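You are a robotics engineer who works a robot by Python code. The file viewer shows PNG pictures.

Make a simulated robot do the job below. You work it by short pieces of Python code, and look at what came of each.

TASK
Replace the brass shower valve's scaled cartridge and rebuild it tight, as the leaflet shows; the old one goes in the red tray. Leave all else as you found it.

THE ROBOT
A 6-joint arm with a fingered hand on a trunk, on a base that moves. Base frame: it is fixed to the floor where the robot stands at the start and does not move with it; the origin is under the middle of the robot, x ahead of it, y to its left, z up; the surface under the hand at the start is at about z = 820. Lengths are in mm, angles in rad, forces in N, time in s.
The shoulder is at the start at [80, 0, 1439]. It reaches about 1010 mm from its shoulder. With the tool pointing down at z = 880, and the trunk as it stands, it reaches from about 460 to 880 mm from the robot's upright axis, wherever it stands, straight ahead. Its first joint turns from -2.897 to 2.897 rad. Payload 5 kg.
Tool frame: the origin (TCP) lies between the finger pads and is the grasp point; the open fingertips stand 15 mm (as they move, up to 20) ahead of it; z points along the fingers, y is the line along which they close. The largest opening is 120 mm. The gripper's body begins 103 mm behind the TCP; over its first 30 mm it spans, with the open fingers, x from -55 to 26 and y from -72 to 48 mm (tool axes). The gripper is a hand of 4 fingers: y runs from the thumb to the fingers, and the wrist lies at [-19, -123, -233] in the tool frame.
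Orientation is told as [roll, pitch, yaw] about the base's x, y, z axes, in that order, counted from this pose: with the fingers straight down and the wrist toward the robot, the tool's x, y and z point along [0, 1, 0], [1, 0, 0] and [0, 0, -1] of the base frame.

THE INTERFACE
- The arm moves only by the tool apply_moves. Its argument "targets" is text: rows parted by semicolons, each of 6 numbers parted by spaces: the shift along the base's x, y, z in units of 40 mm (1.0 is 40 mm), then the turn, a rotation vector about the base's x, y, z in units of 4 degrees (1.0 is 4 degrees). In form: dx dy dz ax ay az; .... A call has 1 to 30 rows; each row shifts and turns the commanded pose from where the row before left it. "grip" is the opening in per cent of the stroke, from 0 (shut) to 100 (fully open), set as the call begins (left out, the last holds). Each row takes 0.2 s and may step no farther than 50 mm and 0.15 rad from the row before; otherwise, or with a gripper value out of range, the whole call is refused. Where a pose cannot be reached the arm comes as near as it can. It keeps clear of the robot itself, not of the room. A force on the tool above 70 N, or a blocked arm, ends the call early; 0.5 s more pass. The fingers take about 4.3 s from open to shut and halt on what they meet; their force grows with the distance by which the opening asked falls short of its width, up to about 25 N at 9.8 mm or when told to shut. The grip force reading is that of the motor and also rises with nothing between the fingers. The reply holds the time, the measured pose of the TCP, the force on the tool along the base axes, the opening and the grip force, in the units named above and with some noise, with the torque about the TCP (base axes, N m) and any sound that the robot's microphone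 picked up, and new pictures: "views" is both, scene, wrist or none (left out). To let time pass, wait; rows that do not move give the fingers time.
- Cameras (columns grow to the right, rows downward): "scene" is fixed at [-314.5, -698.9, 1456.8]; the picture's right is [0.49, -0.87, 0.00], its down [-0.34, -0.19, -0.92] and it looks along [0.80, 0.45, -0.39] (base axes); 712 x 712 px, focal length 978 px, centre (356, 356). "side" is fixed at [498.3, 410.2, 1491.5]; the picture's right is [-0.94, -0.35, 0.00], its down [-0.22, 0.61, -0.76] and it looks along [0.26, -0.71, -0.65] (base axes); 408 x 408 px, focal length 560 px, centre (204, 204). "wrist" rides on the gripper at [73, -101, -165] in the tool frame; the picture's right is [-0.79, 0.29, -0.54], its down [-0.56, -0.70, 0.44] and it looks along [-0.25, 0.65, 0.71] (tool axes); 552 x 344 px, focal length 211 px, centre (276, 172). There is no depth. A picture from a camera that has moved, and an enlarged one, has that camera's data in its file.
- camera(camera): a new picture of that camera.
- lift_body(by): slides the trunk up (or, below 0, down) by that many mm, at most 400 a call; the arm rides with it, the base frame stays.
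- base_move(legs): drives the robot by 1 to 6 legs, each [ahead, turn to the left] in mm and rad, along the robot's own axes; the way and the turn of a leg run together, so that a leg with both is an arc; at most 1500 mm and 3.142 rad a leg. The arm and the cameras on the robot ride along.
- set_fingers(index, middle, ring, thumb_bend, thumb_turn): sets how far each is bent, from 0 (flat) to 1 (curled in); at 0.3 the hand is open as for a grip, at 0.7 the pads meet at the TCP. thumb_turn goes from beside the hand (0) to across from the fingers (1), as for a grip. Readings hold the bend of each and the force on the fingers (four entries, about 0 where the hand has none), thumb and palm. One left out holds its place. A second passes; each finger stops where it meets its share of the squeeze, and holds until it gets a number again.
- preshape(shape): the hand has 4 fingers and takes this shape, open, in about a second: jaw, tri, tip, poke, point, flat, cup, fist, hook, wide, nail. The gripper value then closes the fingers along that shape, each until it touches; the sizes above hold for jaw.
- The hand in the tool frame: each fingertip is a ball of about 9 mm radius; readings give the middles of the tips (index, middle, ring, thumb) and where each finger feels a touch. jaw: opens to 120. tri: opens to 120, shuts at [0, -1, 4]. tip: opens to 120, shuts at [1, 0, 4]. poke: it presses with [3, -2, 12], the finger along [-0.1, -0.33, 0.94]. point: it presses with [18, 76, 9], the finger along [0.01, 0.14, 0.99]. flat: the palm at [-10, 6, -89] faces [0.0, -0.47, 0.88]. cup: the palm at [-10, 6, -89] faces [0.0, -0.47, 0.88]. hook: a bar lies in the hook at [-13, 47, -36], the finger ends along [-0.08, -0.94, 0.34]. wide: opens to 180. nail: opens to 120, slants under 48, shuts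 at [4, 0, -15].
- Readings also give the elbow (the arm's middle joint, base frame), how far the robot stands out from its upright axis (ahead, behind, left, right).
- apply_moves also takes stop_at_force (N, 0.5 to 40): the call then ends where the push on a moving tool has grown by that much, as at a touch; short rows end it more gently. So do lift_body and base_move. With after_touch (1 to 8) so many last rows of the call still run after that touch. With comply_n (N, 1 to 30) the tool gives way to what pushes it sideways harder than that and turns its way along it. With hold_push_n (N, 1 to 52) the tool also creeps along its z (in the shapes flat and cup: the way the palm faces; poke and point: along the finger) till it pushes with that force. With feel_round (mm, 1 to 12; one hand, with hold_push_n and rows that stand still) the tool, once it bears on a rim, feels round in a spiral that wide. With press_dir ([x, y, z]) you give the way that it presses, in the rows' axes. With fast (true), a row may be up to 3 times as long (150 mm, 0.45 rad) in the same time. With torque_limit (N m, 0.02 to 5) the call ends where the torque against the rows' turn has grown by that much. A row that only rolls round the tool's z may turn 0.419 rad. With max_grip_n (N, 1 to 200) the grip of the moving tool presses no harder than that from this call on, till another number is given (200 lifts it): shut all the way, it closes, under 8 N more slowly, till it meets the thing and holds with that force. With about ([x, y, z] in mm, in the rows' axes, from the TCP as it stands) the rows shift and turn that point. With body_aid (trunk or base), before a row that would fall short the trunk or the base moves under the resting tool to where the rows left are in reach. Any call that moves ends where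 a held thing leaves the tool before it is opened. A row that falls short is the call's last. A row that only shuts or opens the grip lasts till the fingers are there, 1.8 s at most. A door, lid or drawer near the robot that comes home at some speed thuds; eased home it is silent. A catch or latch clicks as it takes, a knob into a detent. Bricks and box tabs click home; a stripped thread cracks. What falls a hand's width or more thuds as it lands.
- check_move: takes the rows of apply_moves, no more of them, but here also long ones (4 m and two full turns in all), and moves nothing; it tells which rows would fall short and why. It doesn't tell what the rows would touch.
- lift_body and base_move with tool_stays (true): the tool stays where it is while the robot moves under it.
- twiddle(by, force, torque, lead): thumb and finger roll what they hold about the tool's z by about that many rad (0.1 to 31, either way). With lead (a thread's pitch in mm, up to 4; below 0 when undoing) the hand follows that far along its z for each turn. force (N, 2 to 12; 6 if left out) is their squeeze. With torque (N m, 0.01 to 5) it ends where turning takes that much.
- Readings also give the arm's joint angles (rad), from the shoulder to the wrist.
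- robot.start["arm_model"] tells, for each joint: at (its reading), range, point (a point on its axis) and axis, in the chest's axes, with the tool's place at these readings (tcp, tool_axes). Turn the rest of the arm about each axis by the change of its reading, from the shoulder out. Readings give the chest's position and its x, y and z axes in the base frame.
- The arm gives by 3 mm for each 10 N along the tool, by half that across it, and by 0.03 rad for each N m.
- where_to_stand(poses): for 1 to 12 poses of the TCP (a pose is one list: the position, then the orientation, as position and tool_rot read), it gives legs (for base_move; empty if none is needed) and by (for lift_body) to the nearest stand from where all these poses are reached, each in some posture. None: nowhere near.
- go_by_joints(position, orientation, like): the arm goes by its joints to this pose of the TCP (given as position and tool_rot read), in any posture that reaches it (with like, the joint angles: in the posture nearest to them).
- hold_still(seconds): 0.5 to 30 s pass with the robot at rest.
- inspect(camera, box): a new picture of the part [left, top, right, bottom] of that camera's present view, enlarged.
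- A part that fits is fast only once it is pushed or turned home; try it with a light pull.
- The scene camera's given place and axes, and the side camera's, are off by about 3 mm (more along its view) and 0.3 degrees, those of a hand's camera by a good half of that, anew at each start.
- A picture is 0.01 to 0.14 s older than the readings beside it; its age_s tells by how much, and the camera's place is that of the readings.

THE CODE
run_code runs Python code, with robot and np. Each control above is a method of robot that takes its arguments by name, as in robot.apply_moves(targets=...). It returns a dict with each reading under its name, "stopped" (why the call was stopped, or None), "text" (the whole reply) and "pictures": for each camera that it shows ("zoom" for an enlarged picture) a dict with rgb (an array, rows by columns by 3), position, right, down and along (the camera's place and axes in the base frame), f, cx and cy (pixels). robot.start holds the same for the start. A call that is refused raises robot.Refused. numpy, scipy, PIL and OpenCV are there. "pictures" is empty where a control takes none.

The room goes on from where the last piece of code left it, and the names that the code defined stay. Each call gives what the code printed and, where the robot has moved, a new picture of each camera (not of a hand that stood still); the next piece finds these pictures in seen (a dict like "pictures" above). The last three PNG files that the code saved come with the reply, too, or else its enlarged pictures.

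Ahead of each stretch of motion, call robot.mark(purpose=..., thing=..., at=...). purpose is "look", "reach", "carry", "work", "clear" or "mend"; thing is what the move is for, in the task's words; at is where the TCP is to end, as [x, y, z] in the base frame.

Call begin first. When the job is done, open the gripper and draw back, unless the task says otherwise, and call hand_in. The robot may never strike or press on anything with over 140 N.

Request:
begin()

```text
The code runs in /workdir/runs/start0.
time_s: 0.0
position: [710.9, -76.2, 1029.5]
tool_rot: [0.001, 0.0, 0.002]
contact_force: [-0.4, -0.2, -0.2]
ft_torque: [-0.01, 0.0, 0.0]
width: 119.5
gripper_force: 0.0
shape: jaw
bend: [0.3, 0.3, 0.3, 0.3, 0.97]
finger forces: [0.0, 0.0, 0.0, 0.0, 0.0, 0.0]
fingertips: [[7.1, 68.6, 3.7], [-14.3, 68.5, 5.1], [-35.8, 68.6, 0.3], [0.1, -70.3, 1.8]]
joint angles: [0.187, 0.471, 0.0, 1.731, 0.112, -1.566, -0.15]
elbow: [298.2, -42.9, 1093.5]
trunk travel left (down, up): [-718.0, 122.0]
robot x, y, heading: [-0.9, -0.2, 0.002]
stands out: [802.0, 296.0, 338.0, 338.0]
chest position: [-0.2, 0.2, 1439.0]
chest axes: [[1.0, 0.0, -0.0001], [0.0, 1.0, 0.0], [0.0001, 0.0, 1.0]]
at 0 s; pictures: scene, wrist, side
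```

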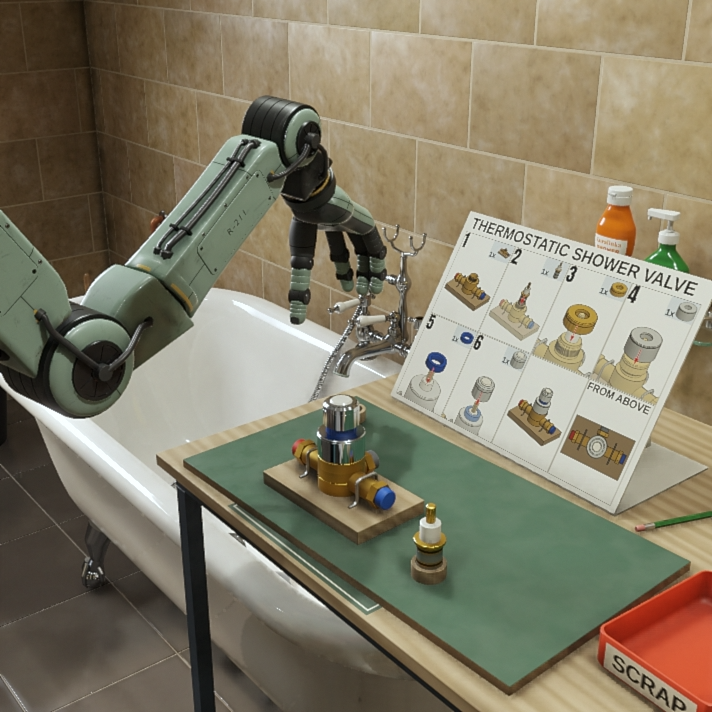

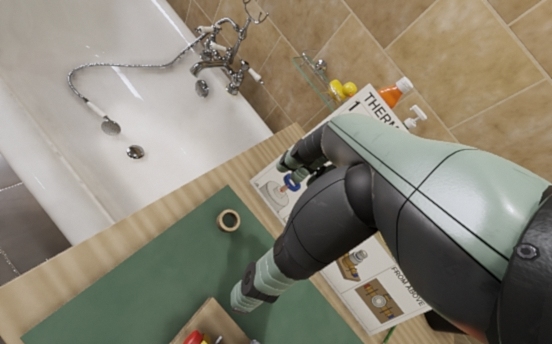

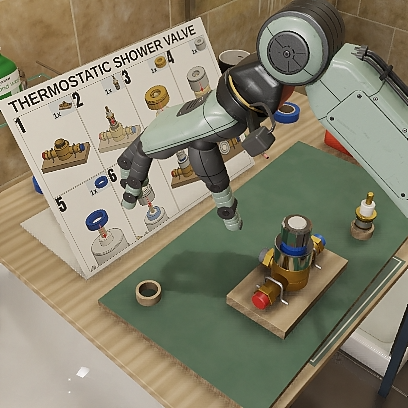

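```python
from PIL import Image
def zoom(cam, box, name):
    r = robot.inspect(camera=cam, box=box)
    p = r['pictures']['zoom']
    Image.fromarray(p['rgb']).save(name)
    print(name, p['rgb'].shape, {k:v for k,v in p.items() if k!='rgb'})
    return p
a=zoom('scene',[430,210,600,380],'a.png')
b=zoom('scene',[540,240,712,412],'b.png')
c=zoom('scene',[385,300,565,480],'c.png')
print(robot.start.keys()); print(robot.start['arm_model'])
```

```text
a.png (712, 712, 3) {'position': array([-314.5, -698.9, 1456.8]), 'right': array([ 0.488 , -0.8728,  0.    ]), 'down': array([-0.3409, -0.1906, -0.9206]), 'along': array([ 0.8035,  0.4493, -0.3906]), 'f': 4096.5, 'cx': -309.9, 'cy': 611.5, 'age_s': 0.06}
b.png (712, 712, 3) {'position': array([-314.5, -698.9, 1456.8]), 'right': array([ 0.488 , -0.8728,  0.    ]), 'down': array([-0.3409, -0.1906, -0.9206]), 'along': array([ 0.8035,  0.4493, -0.3906]), 'f': 4048.9, 'cx': -761.7, 'cy': 480.2, 'age_s': 0.06}
c.png (712, 712, 3) {'position': array([-314.5, -698.9, 1456.8]), 'right': array([ 0.488 , -0.8728,  0.    ]), 'down': array([-0.3409, -0.1906, -0.9206]), 'along': array([ 0.8035,  0.4493, -0.3906]), 'f': 3868.9, 'cx': -114.7, 'cy': 221.5, 'age_s': 0.06}
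dict_keys(['stopped', 'text', 'time_s', 'position', 'tool_rot', 'contact_force', 'ft_torque', 'width', 'gripper_force', 'shape', 'bend', 'finger forces', 'fingertips', 'joint angles', 'elbow', 'trunk travel left (down, up)', 'robot x, y, heading', 'stands out', 'chest position', 'chest axes', 'pictures', 'arm_model'])
{'at': [0.18658, 0.47141, 0.0, 1.73084, 0.11188, -1.56486, -0.15027], 'range': [[-2.86234, 2.86234], [-1.15192, 2.16421], [0.0, 0.0], [0.03491, 2.56563], [-2.86234, 2.86234], [-2.00713, 2.00713], [-3.00197, 3.00197]], 'point': [[79.9, 0.0, 105.1], [79.9, 0.0, 0.1], [134.4, -10.2, -108.7], [295.4, -40.7, -345.1], [404.2, -61.2, -312.1], [587.5, -95.8, -175.6], [629.6, -95.8, -231.5]], 'axis': [[0.0001, 0.0, -1.0], [-0.1856, -0.9826, 0.0], [0.0, 0.0, 0.0], [-0.1856, -0.9826, 0.0], [0.7931, -0.1498, 0.5904], [-0.1197, -0.9887, -0.0901], [0.6019, -0.0001, -0.7986]], 'slides': [False, False, False, False, False, False, False], 'tcp': [710.4, -76.4, -408.6], 'tool_axes': [[0.0001, 1.0, 0.0], [1.0, -0.0001, 0.0001], [0.0001, 0.0, -1.0]]}
at 0 s; pictures: a.png, b.png, c.png
```

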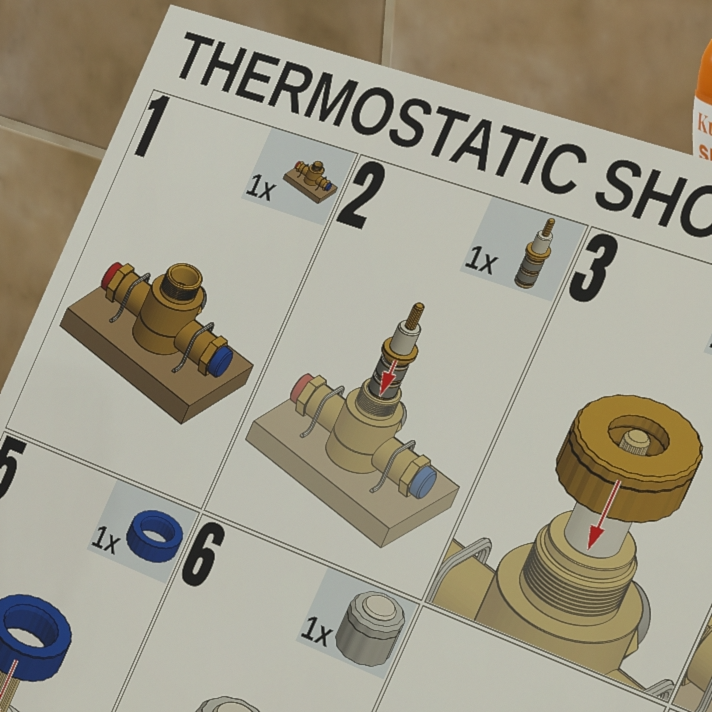

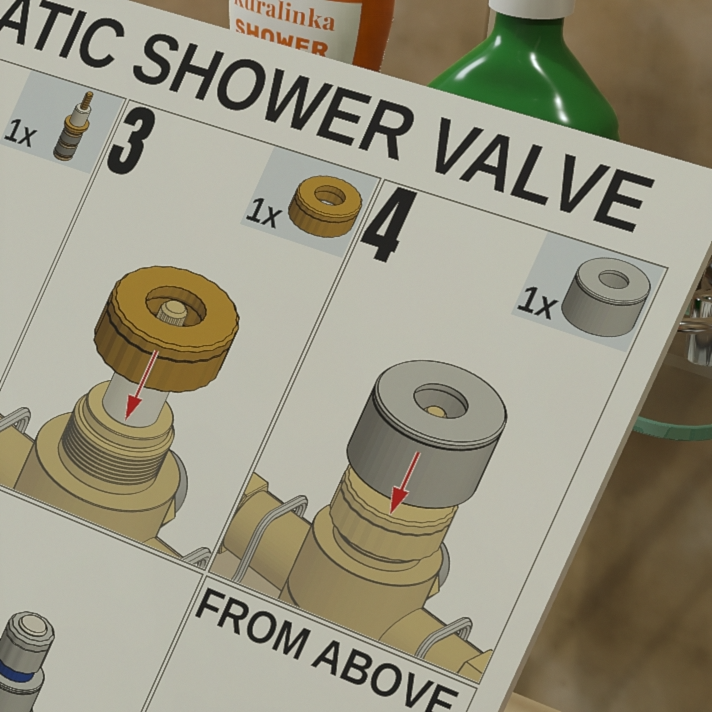

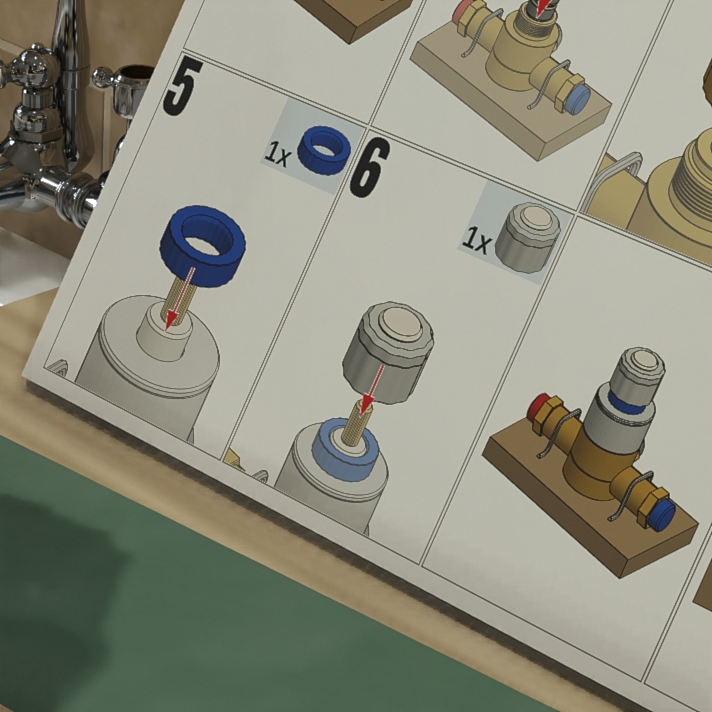

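```python
a=zoom('scene',[275,385,415,525],'a.png')
b=zoom('scene',[380,490,480,590],'b.png')
c=zoom('scene',[500,370,660,530],'c.png')
```

```text
a.png (712, 712, 3) {'position': array([-314.5, -698.9, 1456.8]), 'right': array([ 0.488 , -0.8728,  0.    ]), 'down': array([-0.3409, -0.1906, -0.9206]), 'along': array([ 0.8035,  0.4493, -0.3906]), 'f': 4974.3, 'cx': 411.9, 'cy': -147.5, 'age_s': 0.06}
b.png (712, 712, 3) {'position': array([-314.5, -698.9, 1456.8]), 'right': array([ 0.488 , -0.8728,  0.    ]), 'down': array([-0.3409, -0.1906, -0.9206]), 'along': array([ 0.8035,  0.4493, -0.3906]), 'f': 6964.1, 'cx': -170.9, 'cy': -954.1, 'age_s': 0.06}
c.png (712, 712, 3) {'position': array([-314.5, -698.9, 1456.8]), 'right': array([ 0.488 , -0.8728,  0.    ]), 'down': array([-0.3409, -0.1906, -0.9206]), 'along': array([ 0.8035,  0.4493, -0.3906]), 'f': 4352.6, 'cx': -640.8, 'cy': -62.3, 'age_s': 0.06}
at 0 s; pictures: a.png, b.png, c.png
```

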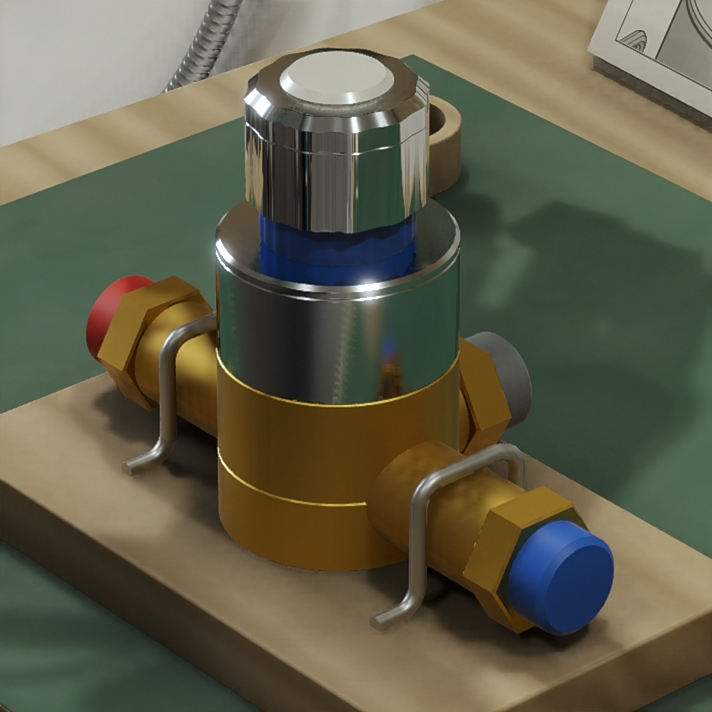

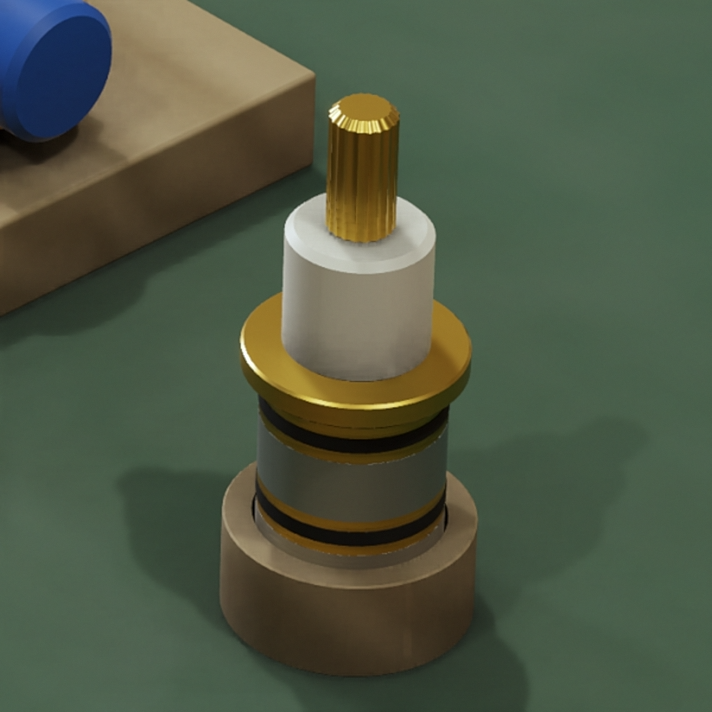

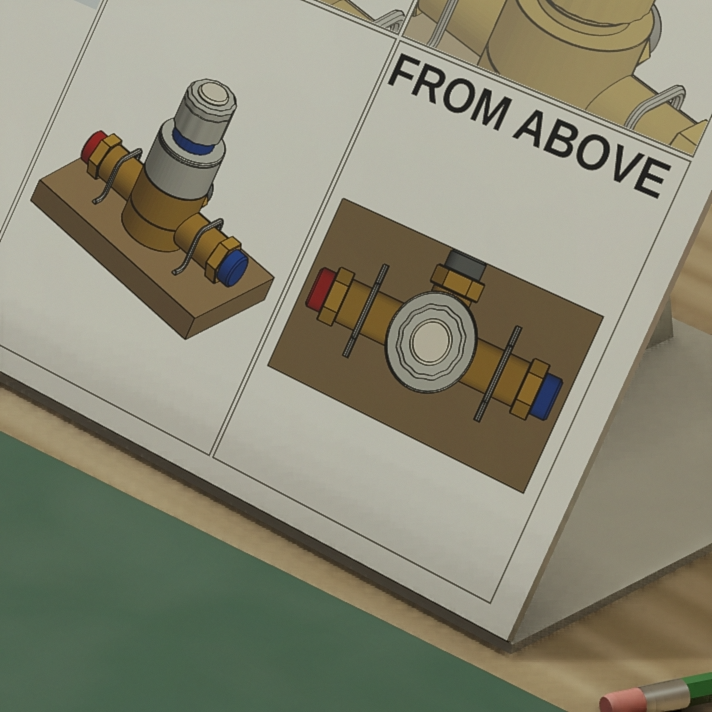

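```python
d=zoom('side',[235,205,345,315],'d.png')
e=zoom('side',[330,180,398,248],'e.png')
f=zoom('side',[115,260,183,328],'f.png')
```

```text
d.png (408, 408, 3) {'position': array([ 498.3,  410.2, 1491.5]), 'right': array([-0.9385, -0.3452,  0.    ]), 'down': array([-0.2239,  0.6086, -0.7613]), 'along': array([ 0.2628, -0.7145, -0.6485]), 'f': 2078.9, 'cx': -115.0, 'cy': -3.7, 'age_s': 0.071}
e.png (408, 408, 3) {'position': array([ 498.3,  410.2, 1491.5]), 'right': array([-0.9385, -0.3452,  0.    ]), 'down': array([-0.2239,  0.6086, -0.7613]), 'along': array([ 0.2628, -0.7145, -0.6485]), 'f': 3362.9, 'cx': -756.0, 'cy': 144.0, 'age_s': 0.071}
f.png (408, 408, 3) {'position': array([ 498.3,  410.2, 1491.5]), 'right': array([-0.9385, -0.3452,  0.    ]), 'down': array([-0.2239,  0.6086, -0.7613]), 'along': array([ 0.2628, -0.7145, -0.6485]), 'f': 3362.9, 'cx': 534.0, 'cy': -336.0, 'age_s': 0.071}
at 0 s; pictures: d.png, e.png, f.png
```

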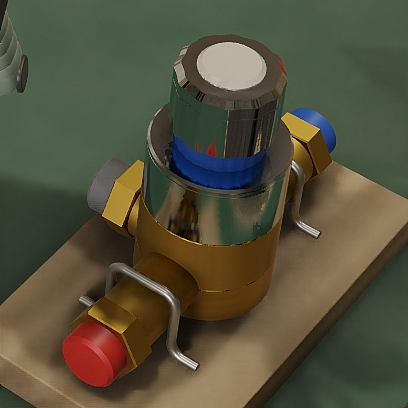

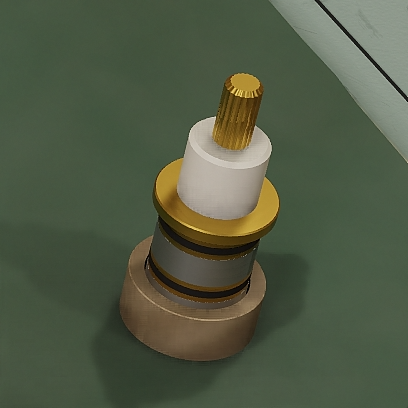

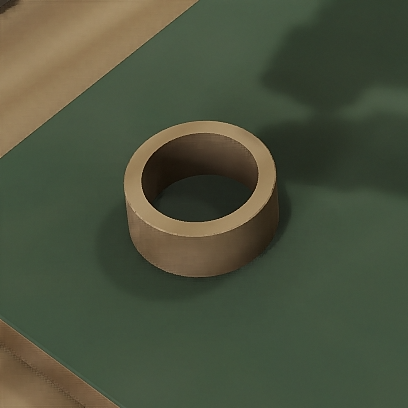

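```python
np.set_printoptions(precision=2, suppress=True, linewidth=150)
def ray(p,u,v):
    d=p['along']+p['right']*(u-p['cx'])/p['f']+p['down']*(v-p['cy'])/p['f']
    return np.array(p['position'],float), d/np.linalg.norm(d)
def tri(*obs):
    A=np.zeros((3,3));B=np.zeros(3);R=[]
    for p,u,v in obs:
        o,dd=ray(p,u,v);M=np.eye(3)-np.outer(dd,dd);A+=M;B+=M@o;R.append((M,o))
    X=np.linalg.solve(A,B)
    return X,[round(float(np.linalg.norm(M@(X-o))),2) for M,o in R]
def onz(p,u,v,z):
    o,dd=ray(p,u,v);return o+dd*(z-o[2])/dd[2]
def proj(p,X):
    q=np.array(X,float)-p['position'];z=q@p['along']
    return np.stack([p['cx']+p['f']*(q@p['right'])/z,p['cy']+p['f']*(q@p['down'])/z],-1)
S0=robot.start['pictures']['scene'];D0=robot.start['pictures']['side'];W0=robot.start['pictures']['wrist']
A0,B0,Dz0,E0,F0=a,b,d,e,f
print('knob top',tri((a,337,75),(d,231,64)))
print('stem top',tri((b,364,107),(e,244,82)))
print('blue cap', 'board corner',tri((S0,264,472),(D0,282,333)),tri((S0,358,534),(D0,348,260)))
print('mat corners',tri((S0,183,461),(D0,262,432)),tri((S0,690,562),(D0,298,140)))
print('empty stand',tri((f,201,178),(W0,229,219)))
print('clip foot',tri((a,127,468),(d,196,367)),tri((a,376,624),(d,318,235)))
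for n,(u,v) in dict(m1=(183,461),m2=(510,686),m3=(690,562),m4=(356,396)).items(): print(n,onz(S0,u,v,820))
for n,(u,v) in dict(t1=(600,630),t2=(705,570),t3=(712,712)).items(): print(n,onz(S0,u,v,850))
g=zoom('scene',[552,552,712,712],'a.png')
h=zoom('side',[290,100,408,218],'b.png')
Image.fromarray(W0['rgb']).resize((1104,688),Image.LANCZOS).save('c.png')
```

```text
knob top (array([ 576.63, -180.39,  963.47]), [0.62, 0.62])
stem top (array([ 487.38, -339.83,  917.16]), [0.13, 0.13])
blue cap board corner (array([561.51, -77.39, 846.3 ]), [0.03, 0.03]) (array([ 497.06, -248.48,  847.68]), [0.93, 0.93])
mat corners (array([555.62,  55.18, 824.84]), [7.02, 7.02]) (array([ 651.72, -580.03,  829.61]), [1.35, 1.35])
empty stand (array([765.94, -76.35, 858.64]), [1.5, 1.5])
clip foot (array([ 565.95, -127.44,  850.75]), [0.36, 0.36]) (array([ 534.74, -214.4 ,  850.25]), [0.25, 0.25])
m1 [571.02  59.93 820.  ]
m2 [ 380.53 -474.06  820.  ]
m3 [ 664.24 -577.84  820.  ]
m4 [859.56 -42.39 820.  ]
t1 [ 461.9  -532.18  850.  ]
t2 [ 611.08 -600.33  850.  ]
t3 [ 402.15 -646.84  850.  ]
a.png (712, 712, 3) {'position': array([-314.5, -698.9, 1456.8]), 'right': array([ 0.49, -0.87,  0.  ]), 'down': array([-0.34, -0.19, -0.92]), 'along': array([ 0.8 ,  0.45, -0.39]), 'f': 4352.6, 'cx': -872.2, 'cy': -872.2, 'age_s': 0.06}
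b.png (408, 408, 3) {'position': array([ 498.3,  410.2, 1491.5]), 'right': array([-0.94, -0.35,  0.  ]), 'down': array([-0.22,  0.61, -0.76]), 'along': array([ 0.26, -0.71, -0.65]), 'f': 1937.9, 'cx': -297.4, 'cy': 359.6, 'age_s': 0.071}
at 0 s; pictures: a.png, b.png, c.png
```

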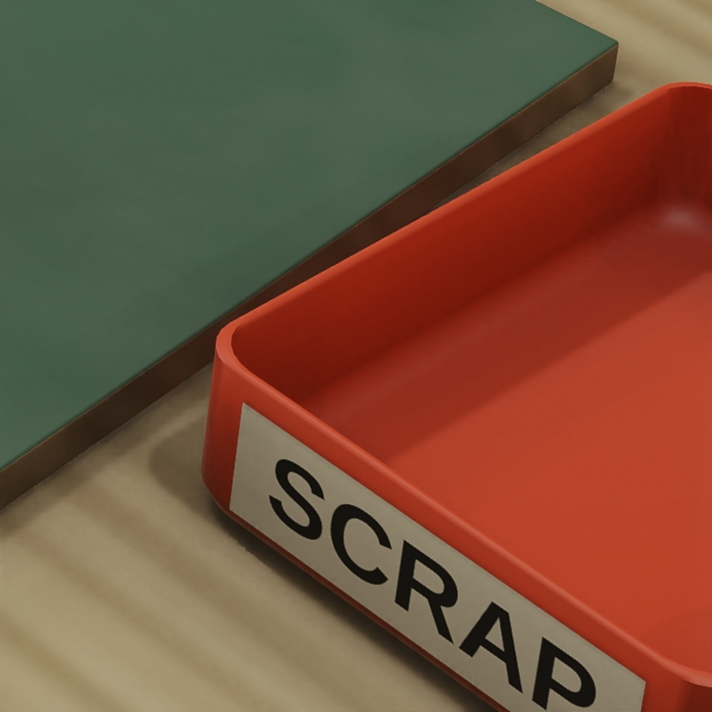

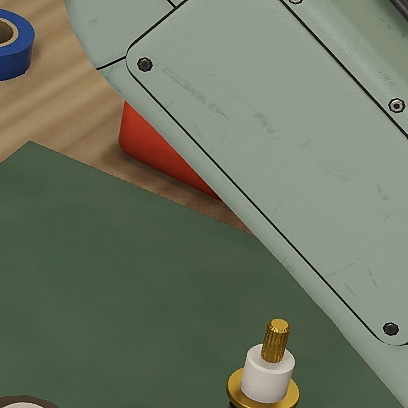

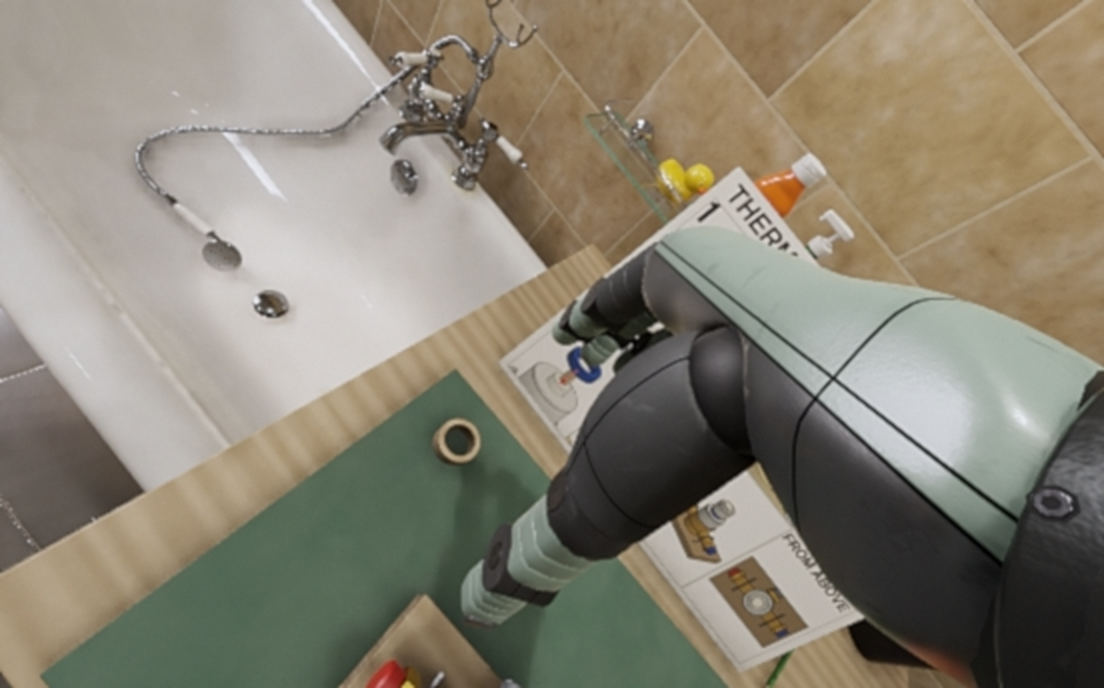

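```python
import cv2
def overlay(p,circs,name,scale=1,pts=()):
    im=np.ascontiguousarray(p['rgb']).copy()
    if scale!=1: im=cv2.resize(im,None,fx=scale,fy=scale,interpolation=cv2.INTER_CUBIC)
    t=np.linspace(0,2*np.pi,60)
    for (x,y,z,r) in circs:
        P=np.stack([x+r*np.cos(t),y+r*np.sin(t),z+0*t],1)
        uv=proj(p,P)*scale
        for q in uv: cv2.circle(im,(int(round(q[0])),int(round(q[1]))),1,(255,0,255),-1)
    for X in pts:
        q=proj(p,X)*scale; cv2.drawMarker(im,(int(q[0]),int(q[1])),(255,255,0),cv2.MARKER_CROSS,10,1)
    Image.fromarray(im).save(name)
def prof(p,c,uL,uR,vFront):
    # circle about the vertical axis c: silhouette columns and row of its front edge
    from scipy.optimize import least_squares
    t=np.linspace(0,2*np.pi,721)
    def f(x):
        P=np.stack([c[0]+x[1]*np.cos(t),c[1]+x[1]*np.sin(t),x[0]+0*t],1);uv=proj(p,P)
        return [uv[:,0].max()-uv[:,0].min()-(uR-uL),uv[:,1].max()-vFront]
    s=least_squares(f,[900,15]).x
    return np.array([s[0],2*s[1]])
V=np.array([576.6,-180.4]);C=np.array([487.4,-339.8])
for n,q in dict(cap=(280,394,104),knobsh=(244,431,134),knobbot=(246,429,233),bluebot=(260,415,285),sleevetop=(216,461,297),sleevebot=(217,460,406),bodybot=(219,458,571)).items(): print(n,prof(A0,V,*q))
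for n,q in dict(stemtop=(328,400,133),stembot=(326,397,242),whitetop=(284,437,274),whitebot=(281,434,381),flangetop=(240,472,408),flangebot=(241,471,427),body=(257,448,463),standtop=(221,478,588),standbot=(220,475,676)).items(): print(n,prof(B0,C,*q))
print(onz(F0,201,178,847),onz(F0,124,178,847),onz(F0,277,178,847))
for n,(u,v) in dict(m1=(183,461),m2=(510,686),m3=(690,562),m4=(356,396)).items(): print(n,onz(S0,u,v,829))
for n,(u,v) in dict(b1=(264,472),b2=(358,534),b3=(424,500)).items(): print(n,onz(S0,u,v,847))
for n,(u,v) in dict(b1=(227,295),b2=(282,333),b3=(348,260)).items(): print(n,onz(D0,u,v,847))
print('leaflet',onz(S0,391,396,820),onz(S0,615,515,820),tri((S0,471,211),(D0,-1,101)),tri((S0,715,281),(D0,200,17)))
print('tray',onz(g,205,490,820),onz(g,218,340,855),onz(g,685,83,855),onz(g,690,675,855),onz(h,120,148,820))
```

```text
cap [962.98  26.17]
knobsh [959.53  42.97]
knobbot [934.28  42.41]
bluebot [919.25  36.11]
sleevetop [921.72  57.02]
sleevebot [893.46  57.09]
bodybot [849.57  56.97]
stemtop [916.13  10.49]
stembot [897.55  10.42]
whitetop [895.96  22.46]
whitebot [877.58  22.62]
flangetop [876.84  34.3 ]
flangebot [873.46  34.05]
body [865.25  28.36]
standtop [846.81  38.43]
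standbot [831.15  38.36]
[769.22 -84.68 847.  ] [787.32 -78.02 847.  ] [751.34 -91.25 847.  ]
m1 [558.51  49.2  829.  ]
m2 [ 370.71 -477.24  829.  ]
m3 [ 650.41 -579.55  829.  ]
m4 [842.97 -51.67 829.  ]
b1 [560.54 -78.11 847.  ]
b2 [ 496.69 -247.86  847.  ]
b3 [ 597.92 -281.    847.  ]
b1 [ 655.18 -115.56  847.  ]
b2 [561.42 -76.84 847.  ]
b3 [ 497.69 -250.15  847.  ]
leaflet [885.53 -88.83 820.  ] [ 719.59 -478.25  820.  ] (array([1016.99, -150.8 , 1084.79]), [0.77, 0.77]) (array([ 853.04, -532.53, 1085.75]), [0.66, 0.66])
tray [ 452.59 -535.98  820.  ] [ 458.26 -533.7   855.  ] [ 602.75 -602.21  855.  ] [ 404.36 -641.65  855.  ] [ 599.38 -605.66  820.  ]
at 0 s; pictures: none, as the robot has not moved
```

```python
from scipy.spatial.transform import Rotation as Rot
R0=np.array([[0,1,0],[1,0,0],[0,0,-1.]]).T
def Rof(rpy): return Rot.from_euler('xyz',rpy).as_matrix()@R0
last=robot.start
def fmt(rows): return '; '.join(' '.join('%.5f'%v for v in r) for r in rows)
def row(dp=(0,0,0),dr=(0,0,0)): return list(np.array(dp,float)/40)+list(np.degrees(np.array(dr,float))/4)
def delta(p,rpy,p0=None,rpy0=None):
    p0=last['position'] if p0 is None else p0; rpy0=last['tool_rot'] if rpy0 is None else rpy0
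    return np.array(p,float)-p0, Rot.from_matrix(Rof(rpy)@Rof(rpy0).T).as_rotvec()
U=np.array([-0.342,-0.940]);Wd=np.array([0.940,-0.342])
for yaw in (-1.6,-1.2,-0.8,-0.4,0,0.4,0.8):
    print(yaw, robot.check_move(targets=fmt([row(*delta([*V,920],[0,0,yaw]))]))['text'])
for n,P,yaw in [('new',[*C,895],-0.45),('tray',[500,-620,870],-0.8),('p1',[*(V+120*Wd+60*U),848],-0.45),('p2',[*(V+120*Wd+220*U),848],-0.45),('p3',[*(V-30*Wd-150*U),848],-0.45)]:
    print(n,np.round(P), robot.check_move(targets=fmt([row(*delta(P,[0,0,yaw]))]))['text'])
a=zoom('scene',[270,200,400,330],'a.png')
b=zoom('scene',[535,295,605,365],'b.png')
c=zoom('scene',[490,275,560,345],'c.png')
```

```text
-1.6 every row is in reach
fingertips at the last pose, as now bent (base frame): [[582.0, -249.0, 916.0], [560.0, -249.0, 916.0], [538.0, -248.0, 921.0], [578.0, -112.0, 919.0]]
-1.2 every row is in reach
fingertips at the last pose, as now bent (base frame): [[608.0, -241.0, 916.0], [588.0, -250.0, 916.0], [567.0, -258.0, 921.0], [551.0, -116.0, 918.0]]
-0.8 every row is in reach
fingertips at the last pose, as now bent (base frame): [[629.0, -224.0, 916.0], [614.0, -240.0, 916.0], [598.0, -255.0, 921.0], [528.0, -131.0, 918.0]]
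-0.4 every row is in reach
fingertips at the last pose, as now bent (base frame): [[642.0, -200.0, 916.0], [634.0, -221.0, 916.0], [626.0, -241.0, 921.0], [513.0, -154.0, 918.0]]
0 every row is in reach
fingertips at the last pose, as now bent (base frame): [[644.0, -173.0, 916.0], [645.0, -195.0, 916.0], [645.0, -217.0, 921.0], [507.0, -180.0, 918.0]]
0.4 every row is in reach
fingertips at the last pose, as now bent (base frame): [[636.0, -147.0, 916.0], [645.0, -167.0, 916.0], [654.0, -187.0, 921.0], [513.0, -207.0, 918.0]]
0.8 every row is in reach
fingertips at the last pose, as now bent (base frame): [[618.0, -126.0, 916.0], [634.0, -141.0, 916.0], [650.0, -156.0, 921.0], [528.0, -230.0, 918.0]]
new [ 487. -340.  895.] every row is in reach
fingertips at the last pose, as now bent (base frame): [[552.0, -363.0, 891.0], [543.0, -383.0, 891.0], [533.0, -403.0, 896.0], [425.0, -310.0, 893.0]]
tray [ 500 -620  870] every row is in reach
fingertips at the last pose, as now bent (base frame): [[553.0, -664.0, 866.0], [538.0, -680.0, 866.0], [522.0, -695.0, 871.0], [452.0, -571.0, 868.0]]
p1 [ 669. -278.  848.] every row is in reach
fingertips at the last pose, as now bent (base frame): [[733.0, -301.0, 844.0], [724.0, -321.0, 844.0], [715.0, -341.0, 849.0], [606.0, -248.0, 846.0]]
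p2 [ 614. -428.  848.] every row is in reach
fingertips at the last pose, as now bent (base frame): [[678.0, -451.0, 844.0], [670.0, -471.0, 844.0], [660.0, -491.0, 849.0], [552.0, -398.0, 846.0]]
p3 [600. -29. 848.] every row is in reach
fingertips at the last pose, as now bent (base frame): [[664.0, -52.0, 844.0], [655.0, -72.0, 844.0], [646.0, -92.0, 849.0], [537.0, 1.0, 846.0]]
a.png (712, 712, 3) {'position': array([-314.5, -698.9, 1456.8]), 'right': array([ 0.49, -0.87,  0.  ]), 'down': array([-0.34, -0.19, -0.92]), 'along': array([ 0.8 ,  0.45, -0.39]), 'f': 5357.0, 'cx': 471.0, 'cy': 854.4, 'age_s': 0.06}
b.png (712, 712, 3) {'position': array([-314.5, -698.9, 1456.8]), 'right': array([ 0.49, -0.87,  0.  ]), 'down': array([-0.34, -0.19, -0.92]), 'along': array([ 0.8 ,  0.45, -0.39]), 'f': 9948.7, 'cx': -1820.7, 'cy': 620.5, 'age_s': 0.06}
c.png (712, 712, 3) {'position': array([-314.5, -698.9, 1456.8]), 'right': array([ 0.49, -0.87,  0.  ]), 'down': array([-0.34, -0.19, -0.92]), 'along': array([ 0.8 ,  0.45, -0.39]), 'f': 9948.7, 'cx': -1363.0, 'cy': 823.9, 'age_s': 0.06}
at 0 s; pictures: scene, wrist, side, a.png, b.png, c.png
```

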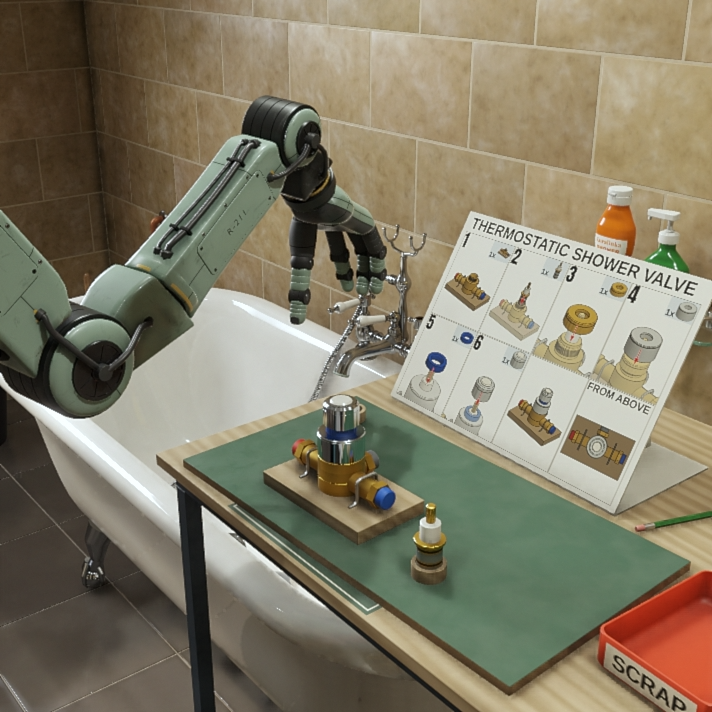

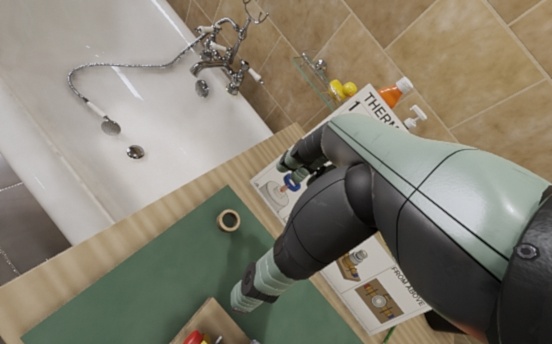

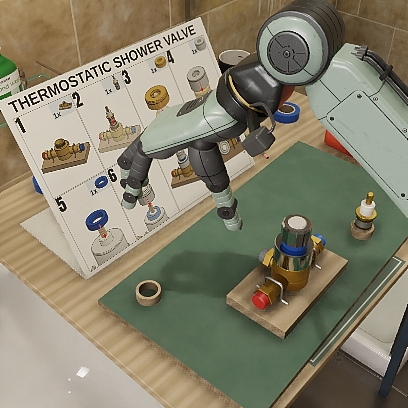

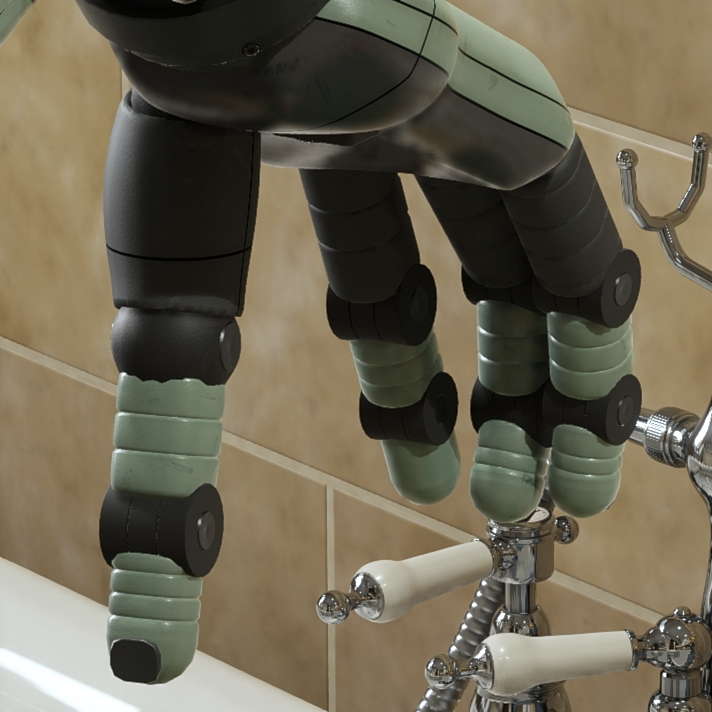

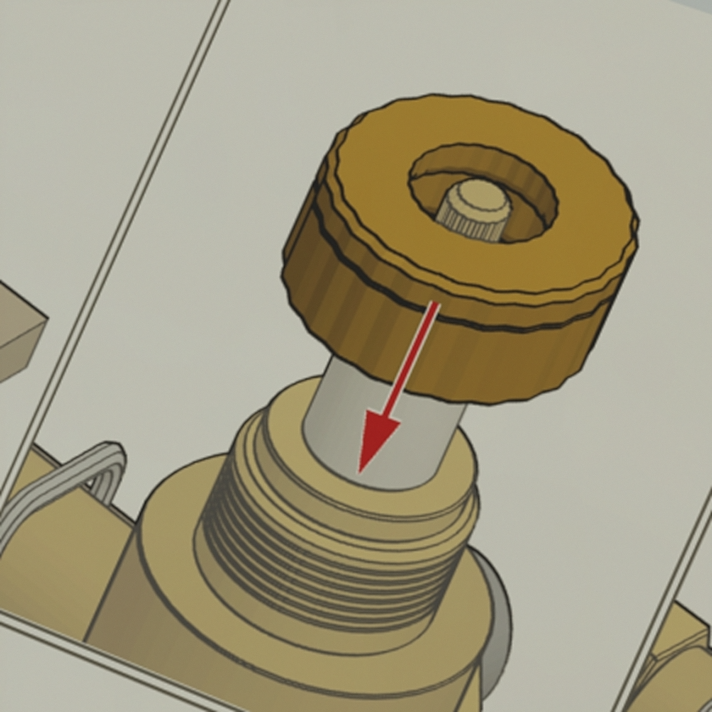

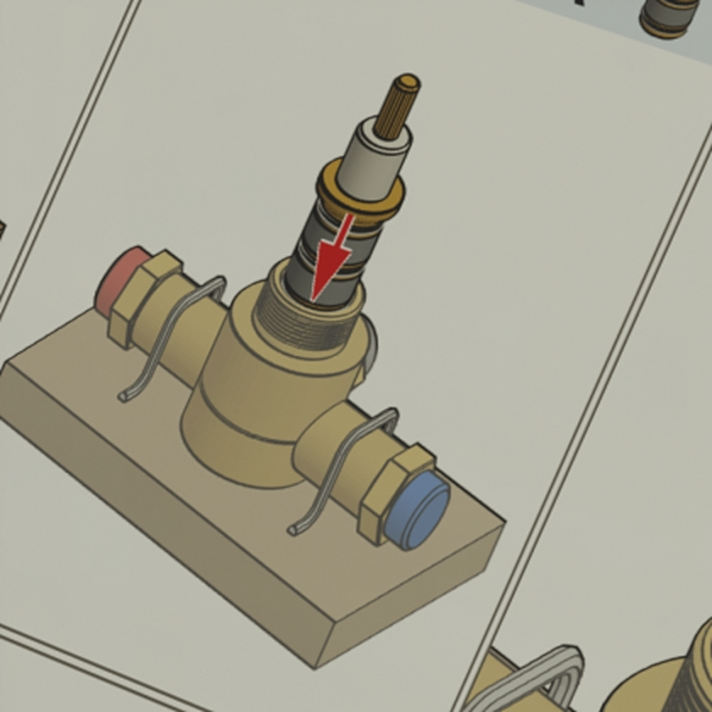

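```python
def show(r,full=False):
    global last
    last=r
    if full: print(r['text']); return r
    skip=('joint angles','elbow','trunk travel','robot x','stands out','chest','shape')
    print(' | '.join(l for l in r['text'].split('\n') if not l.startswith(skip)))
    return r
def curve(pts,rad):
    pts=[np.array(p,float) for p in pts];out=[pts[0]]
    rads=rad if hasattr(rad,'__len__') else [rad]*len(pts)
    for i in range(1,len(pts)-1):
        a_,b_,c_=pts[i-1],pts[i],pts[i+1]
        l1,l2=np.linalg.norm(b_-a_),np.linalg.norm(c_-b_)
        r1=min(rads[i-1],l1*(0.9 if i==1 else 0.5));r2=min(rads[i-1],l2*(0.9 if i==len(pts)-2 else 0.5))
        s=b_+(a_-b_)/l1*r1;e_=b_+(c_-b_)/l2*r2
        for t in np.linspace(0,1,15): out.append((1-t)**2*s+2*t*(1-t)*b_+t*t*e_)
    out.append(pts[-1]);return np.array(out)
def plan(wps,rpy=None,step=30,rad=25,acc=9,p0=None,rpy0=None,turn=(0,1)):
    p0=np.array(last['position'] if p0 is None else p0,float); rpy0=last['tool_rot'] if rpy0 is None else rpy0
    c=curve([p0]+list(wps),rad);s=np.r_[0,np.cumsum(np.linalg.norm(np.diff(c,axis=0),axis=1))];L=max(s[-1],1e-6)
    rv=np.zeros(3) if rpy is None else Rot.from_matrix(Rof(rpy)@Rof(rpy0).T).as_rotvec()
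    n=max(1,int(np.ceil(np.linalg.norm(rv)/0.085)))
    while True:
        k=np.arange(n);v=np.minimum(step,np.minimum(acc*(k+0.7),acc*(n-k-0.4)))
        if v.sum()>=L: break
        n+=1
    while True:
        k=np.arange(n);v=np.minimum(step,np.minimum(acc*(k+0.7),acc*(n-k-0.4)))
        q=np.r_[0,np.cumsum(v)]/v.sum()
        w=np.clip((q-turn[0])/(turn[1]-turn[0]),0,1)
        if np.diff(w).max()*np.linalg.norm(rv)<0.14: break
        n+=1
    P=np.stack([np.interp(q*L,s,c[:,i]) for i in range(3)],1)
    return [row(P[i+1]-P[i],rv*(w[i+1]-w[i])) for i in range(n)]
def go(wps,rpy=None,step=30,rad=25,acc=9,pre=0,post=0,turn=(0,1),p0=None,**kw):
    rows=[row()]*pre+plan(wps,rpy,step,rad,acc,turn=turn,p0=p0)+[row()]*post
    return show(robot.apply_moves(targets=fmt(rows),**kw))
def mv(rows,**kw): return show(robot.apply_moves(targets=fmt(rows),**kw))
def tips(r=None):
    r=r or last
    return np.array(r['position'])+np.array(r['fingertips'])@Rof(r['tool_rot']).T
def look(cam,X,half_mm=60):
    p={'scene':S0,'side':D0}[cam];uv=proj(p,X);dist=(np.array(X)-p['position'])@p['along'];hp=half_mm*p['f']/dist
    N=p['rgb'].shape[0];hp=int(round(hp));u=int(np.clip(round(uv[0]),hp,N-hp));v=int(np.clip(round(uv[1]),hp,N-hp))
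    return robot.inspect(camera=cam,box=[u-hp,v-hp,u+hp,v+hp])['pictures']['zoom']
def both(X,half=60,circs=(),tip=False):
    out=[]
    for cam,name,sc in (('scene','a.png',1),('side','b.png',2)):
        p=look(cam,X,half);overlay(p,circs,name,sc)
        if tip:
            im=np.array(Image.open(name))
            for T in tips():
                q=proj(p,T)*sc;rr=9*p['f']/((T-p['position'])@p['along'])*sc
                cv2.circle(im,(int(round(q[0])),int(round(q[1]))),int(round(rr)),(255,255,0),1)
            Image.fromarray(im).save(name)
        out.append(p)
    return out
YAW=-0.42
def tcp_for(c,off=(0,0),yaw=None):
    R=Rof([0,0,YAW if yaw is None else yaw]);return np.array(c[:2])-(R@np.array([off[0],off[1],0]))[:2]
T=tcp_for(V,(-3,0))
robot.mark(purpose='reach',thing='chrome knob of the valve',at=[*T,955])
show(robot.preshape(shape='tri'))
go([[*T,1010],[*T,990]],[0,0,YAW],grip=55)
print(T)
a,b=both([*V,975],65,tip=True)
```

```text
time_s: 0.9 | position: [710.9, -76.2, 1029.6] | tool_rot: [0.001, 0.0, 0.002] | contact_force: [0.1, -0.1, -0.8] | ft_torque: [-0.01, 0.02, -0.01] | width: 118.5 | gripper_force: 0.0 | bend: [0.31, 0.3, 0.94, 0.3, 0.97] | finger forces: [0.0, 0.0, 0.1, 0.0, 0.0, 0.0] | fingertips: [[10.9, 68.4, 3.7], [-11.0, 69.7, 5.6], [-33.3, -9.0, -62.6], [0.6, -69.8, 2.1]]
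time_s: 3.3 | position: [576.7, -178.7, 989.7] | tool_rot: [0.0, 0.002, -0.421] | contact_force: [0.5, 0.1, 0.6] | ft_torque: [0.0, 0.02, 0.0] | width: 66.2 | gripper_force: 0.1 | bend: [0.48, 0.48, 0.95, 0.48, 1.0] | finger forces: [0.0, 0.1, 0.0, 0.0, 0.0, 0.1] | fingertips: [[12.0, 41.6, 5.3], [-11.1, 42.5, 4.3], [-33.1, -8.9, -66.2], [0.2, -44.0, 4.1]] | joints allow a turn about the tool's z of: [1.222, -1.396]
[ 577.82 -177.66]
at 3 s; pictures: scene, wrist, side, a.png, b.png
```

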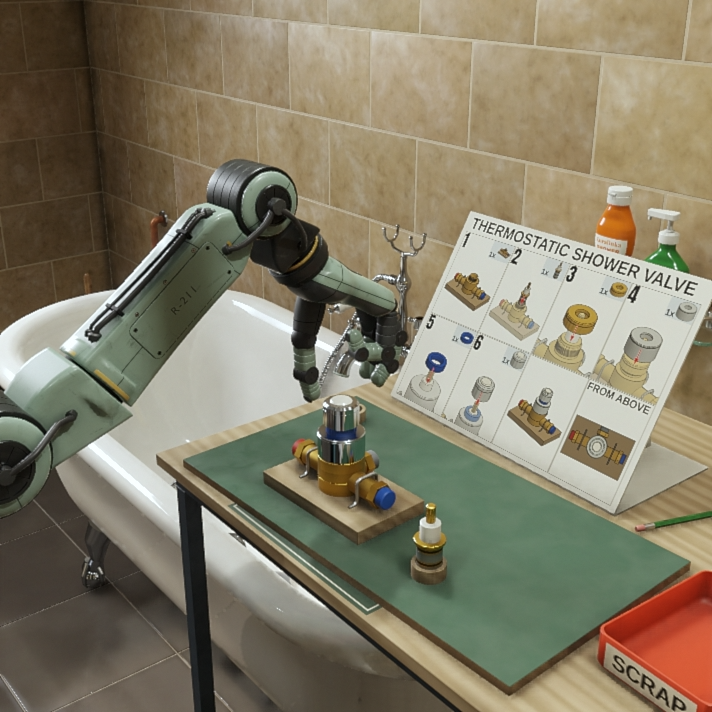

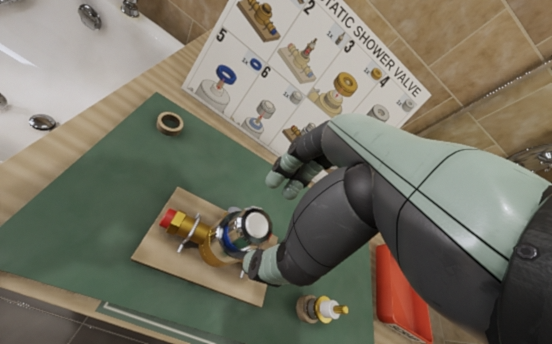

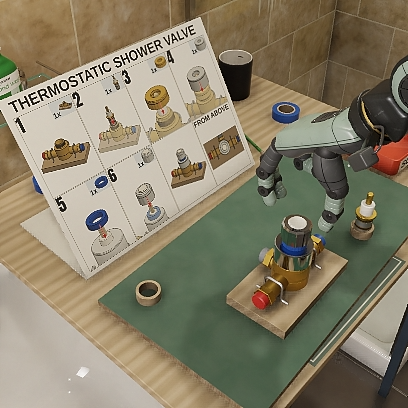

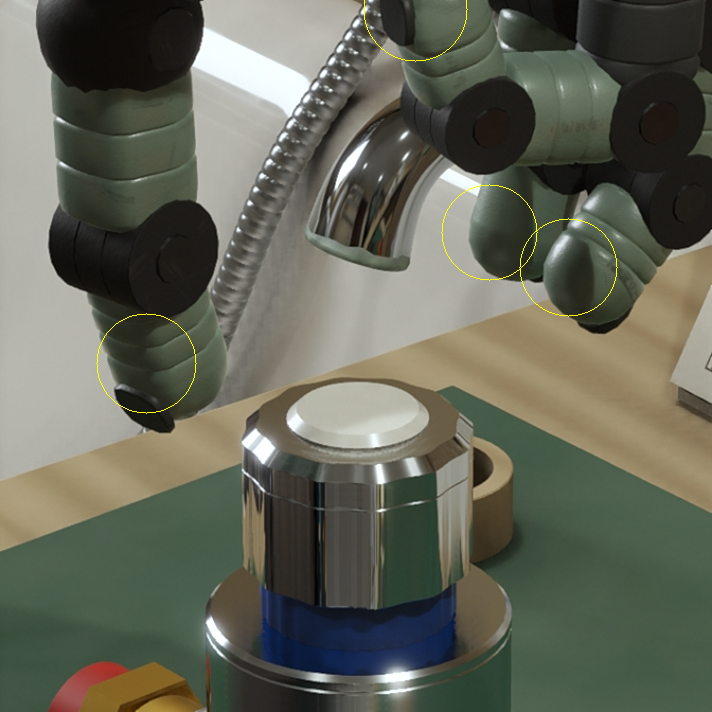

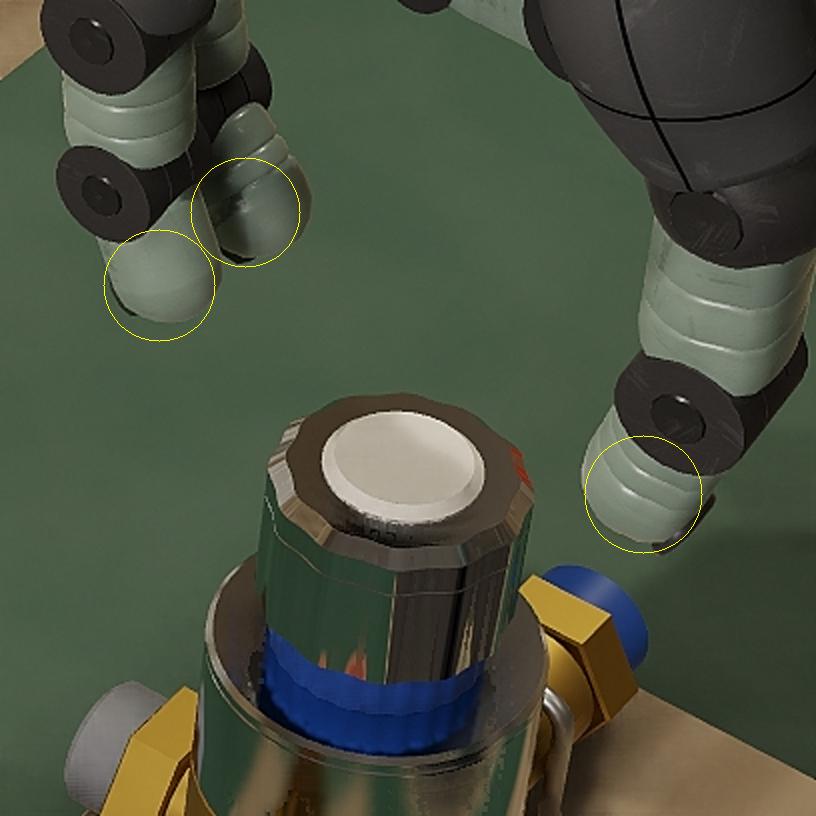

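```python
def wlook(X,half_px=40,circs=(),name='c.png',sc=2,tip=False):
    w=robot.camera(camera='wrist')['pictures']['wrist'];uv=proj(w,X)
    hx=int(half_px*552/344);u=int(np.clip(uv[0],hx,552-hx));v=int(np.clip(uv[1],half_px,344-half_px))
    p=robot.inspect(camera='wrist',box=[u-hx,v-half_px,u+hx,v+half_px])['pictures']['zoom'];overlay(p,circs,name,sc)
    if tip:
        im=np.array(Image.open(name))
        for T_ in tips():
            q=proj(p,T_)*sc;rr=9*p['f']/((T_-p['position'])@p['along'])*sc
            cv2.circle(im,(int(round(q[0])),int(round(q[1]))),int(round(rr)),(255,255,0),1)
        Image.fromarray(im).save(name)
    return p
W1=seen['wrist']
w1=wlook([*V,960],60,[(*V,963,13),(*V,921.7,28.5),(*V,893.5,28.5),(*V,959.5,21.5)],'a.png',tip=True)
w2=wlook([*C,880],30,[(*C,917,4.5),(*C,896,11.2),(*C,876.8,17.1),(*C,846.8,19.2)],'b.png')
print(tips())
print(tri((a,168,368),(b,640/2,484/2)),tri((a,514,233),(b,167/2,268/2)),tri((a,592,277),(b,258/2,208/2)))
```

```text
[[ 619.56 -184.74  984.32]
 [ 610.94 -206.2   985.32]
 [ 555.17 -205.33 1055.92]
 [ 536.62 -160.53  985.69]]
(array([ 537.75, -164.1 ,  984.73]), [0.36, 0.36]) (array([ 619.76, -189.48,  984.65]), [0.55, 0.55]) (array([ 610.11, -210.9 ,  983.88]), [0.88, 0.88])
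at 3 s; pictures: a.png, b.png
```

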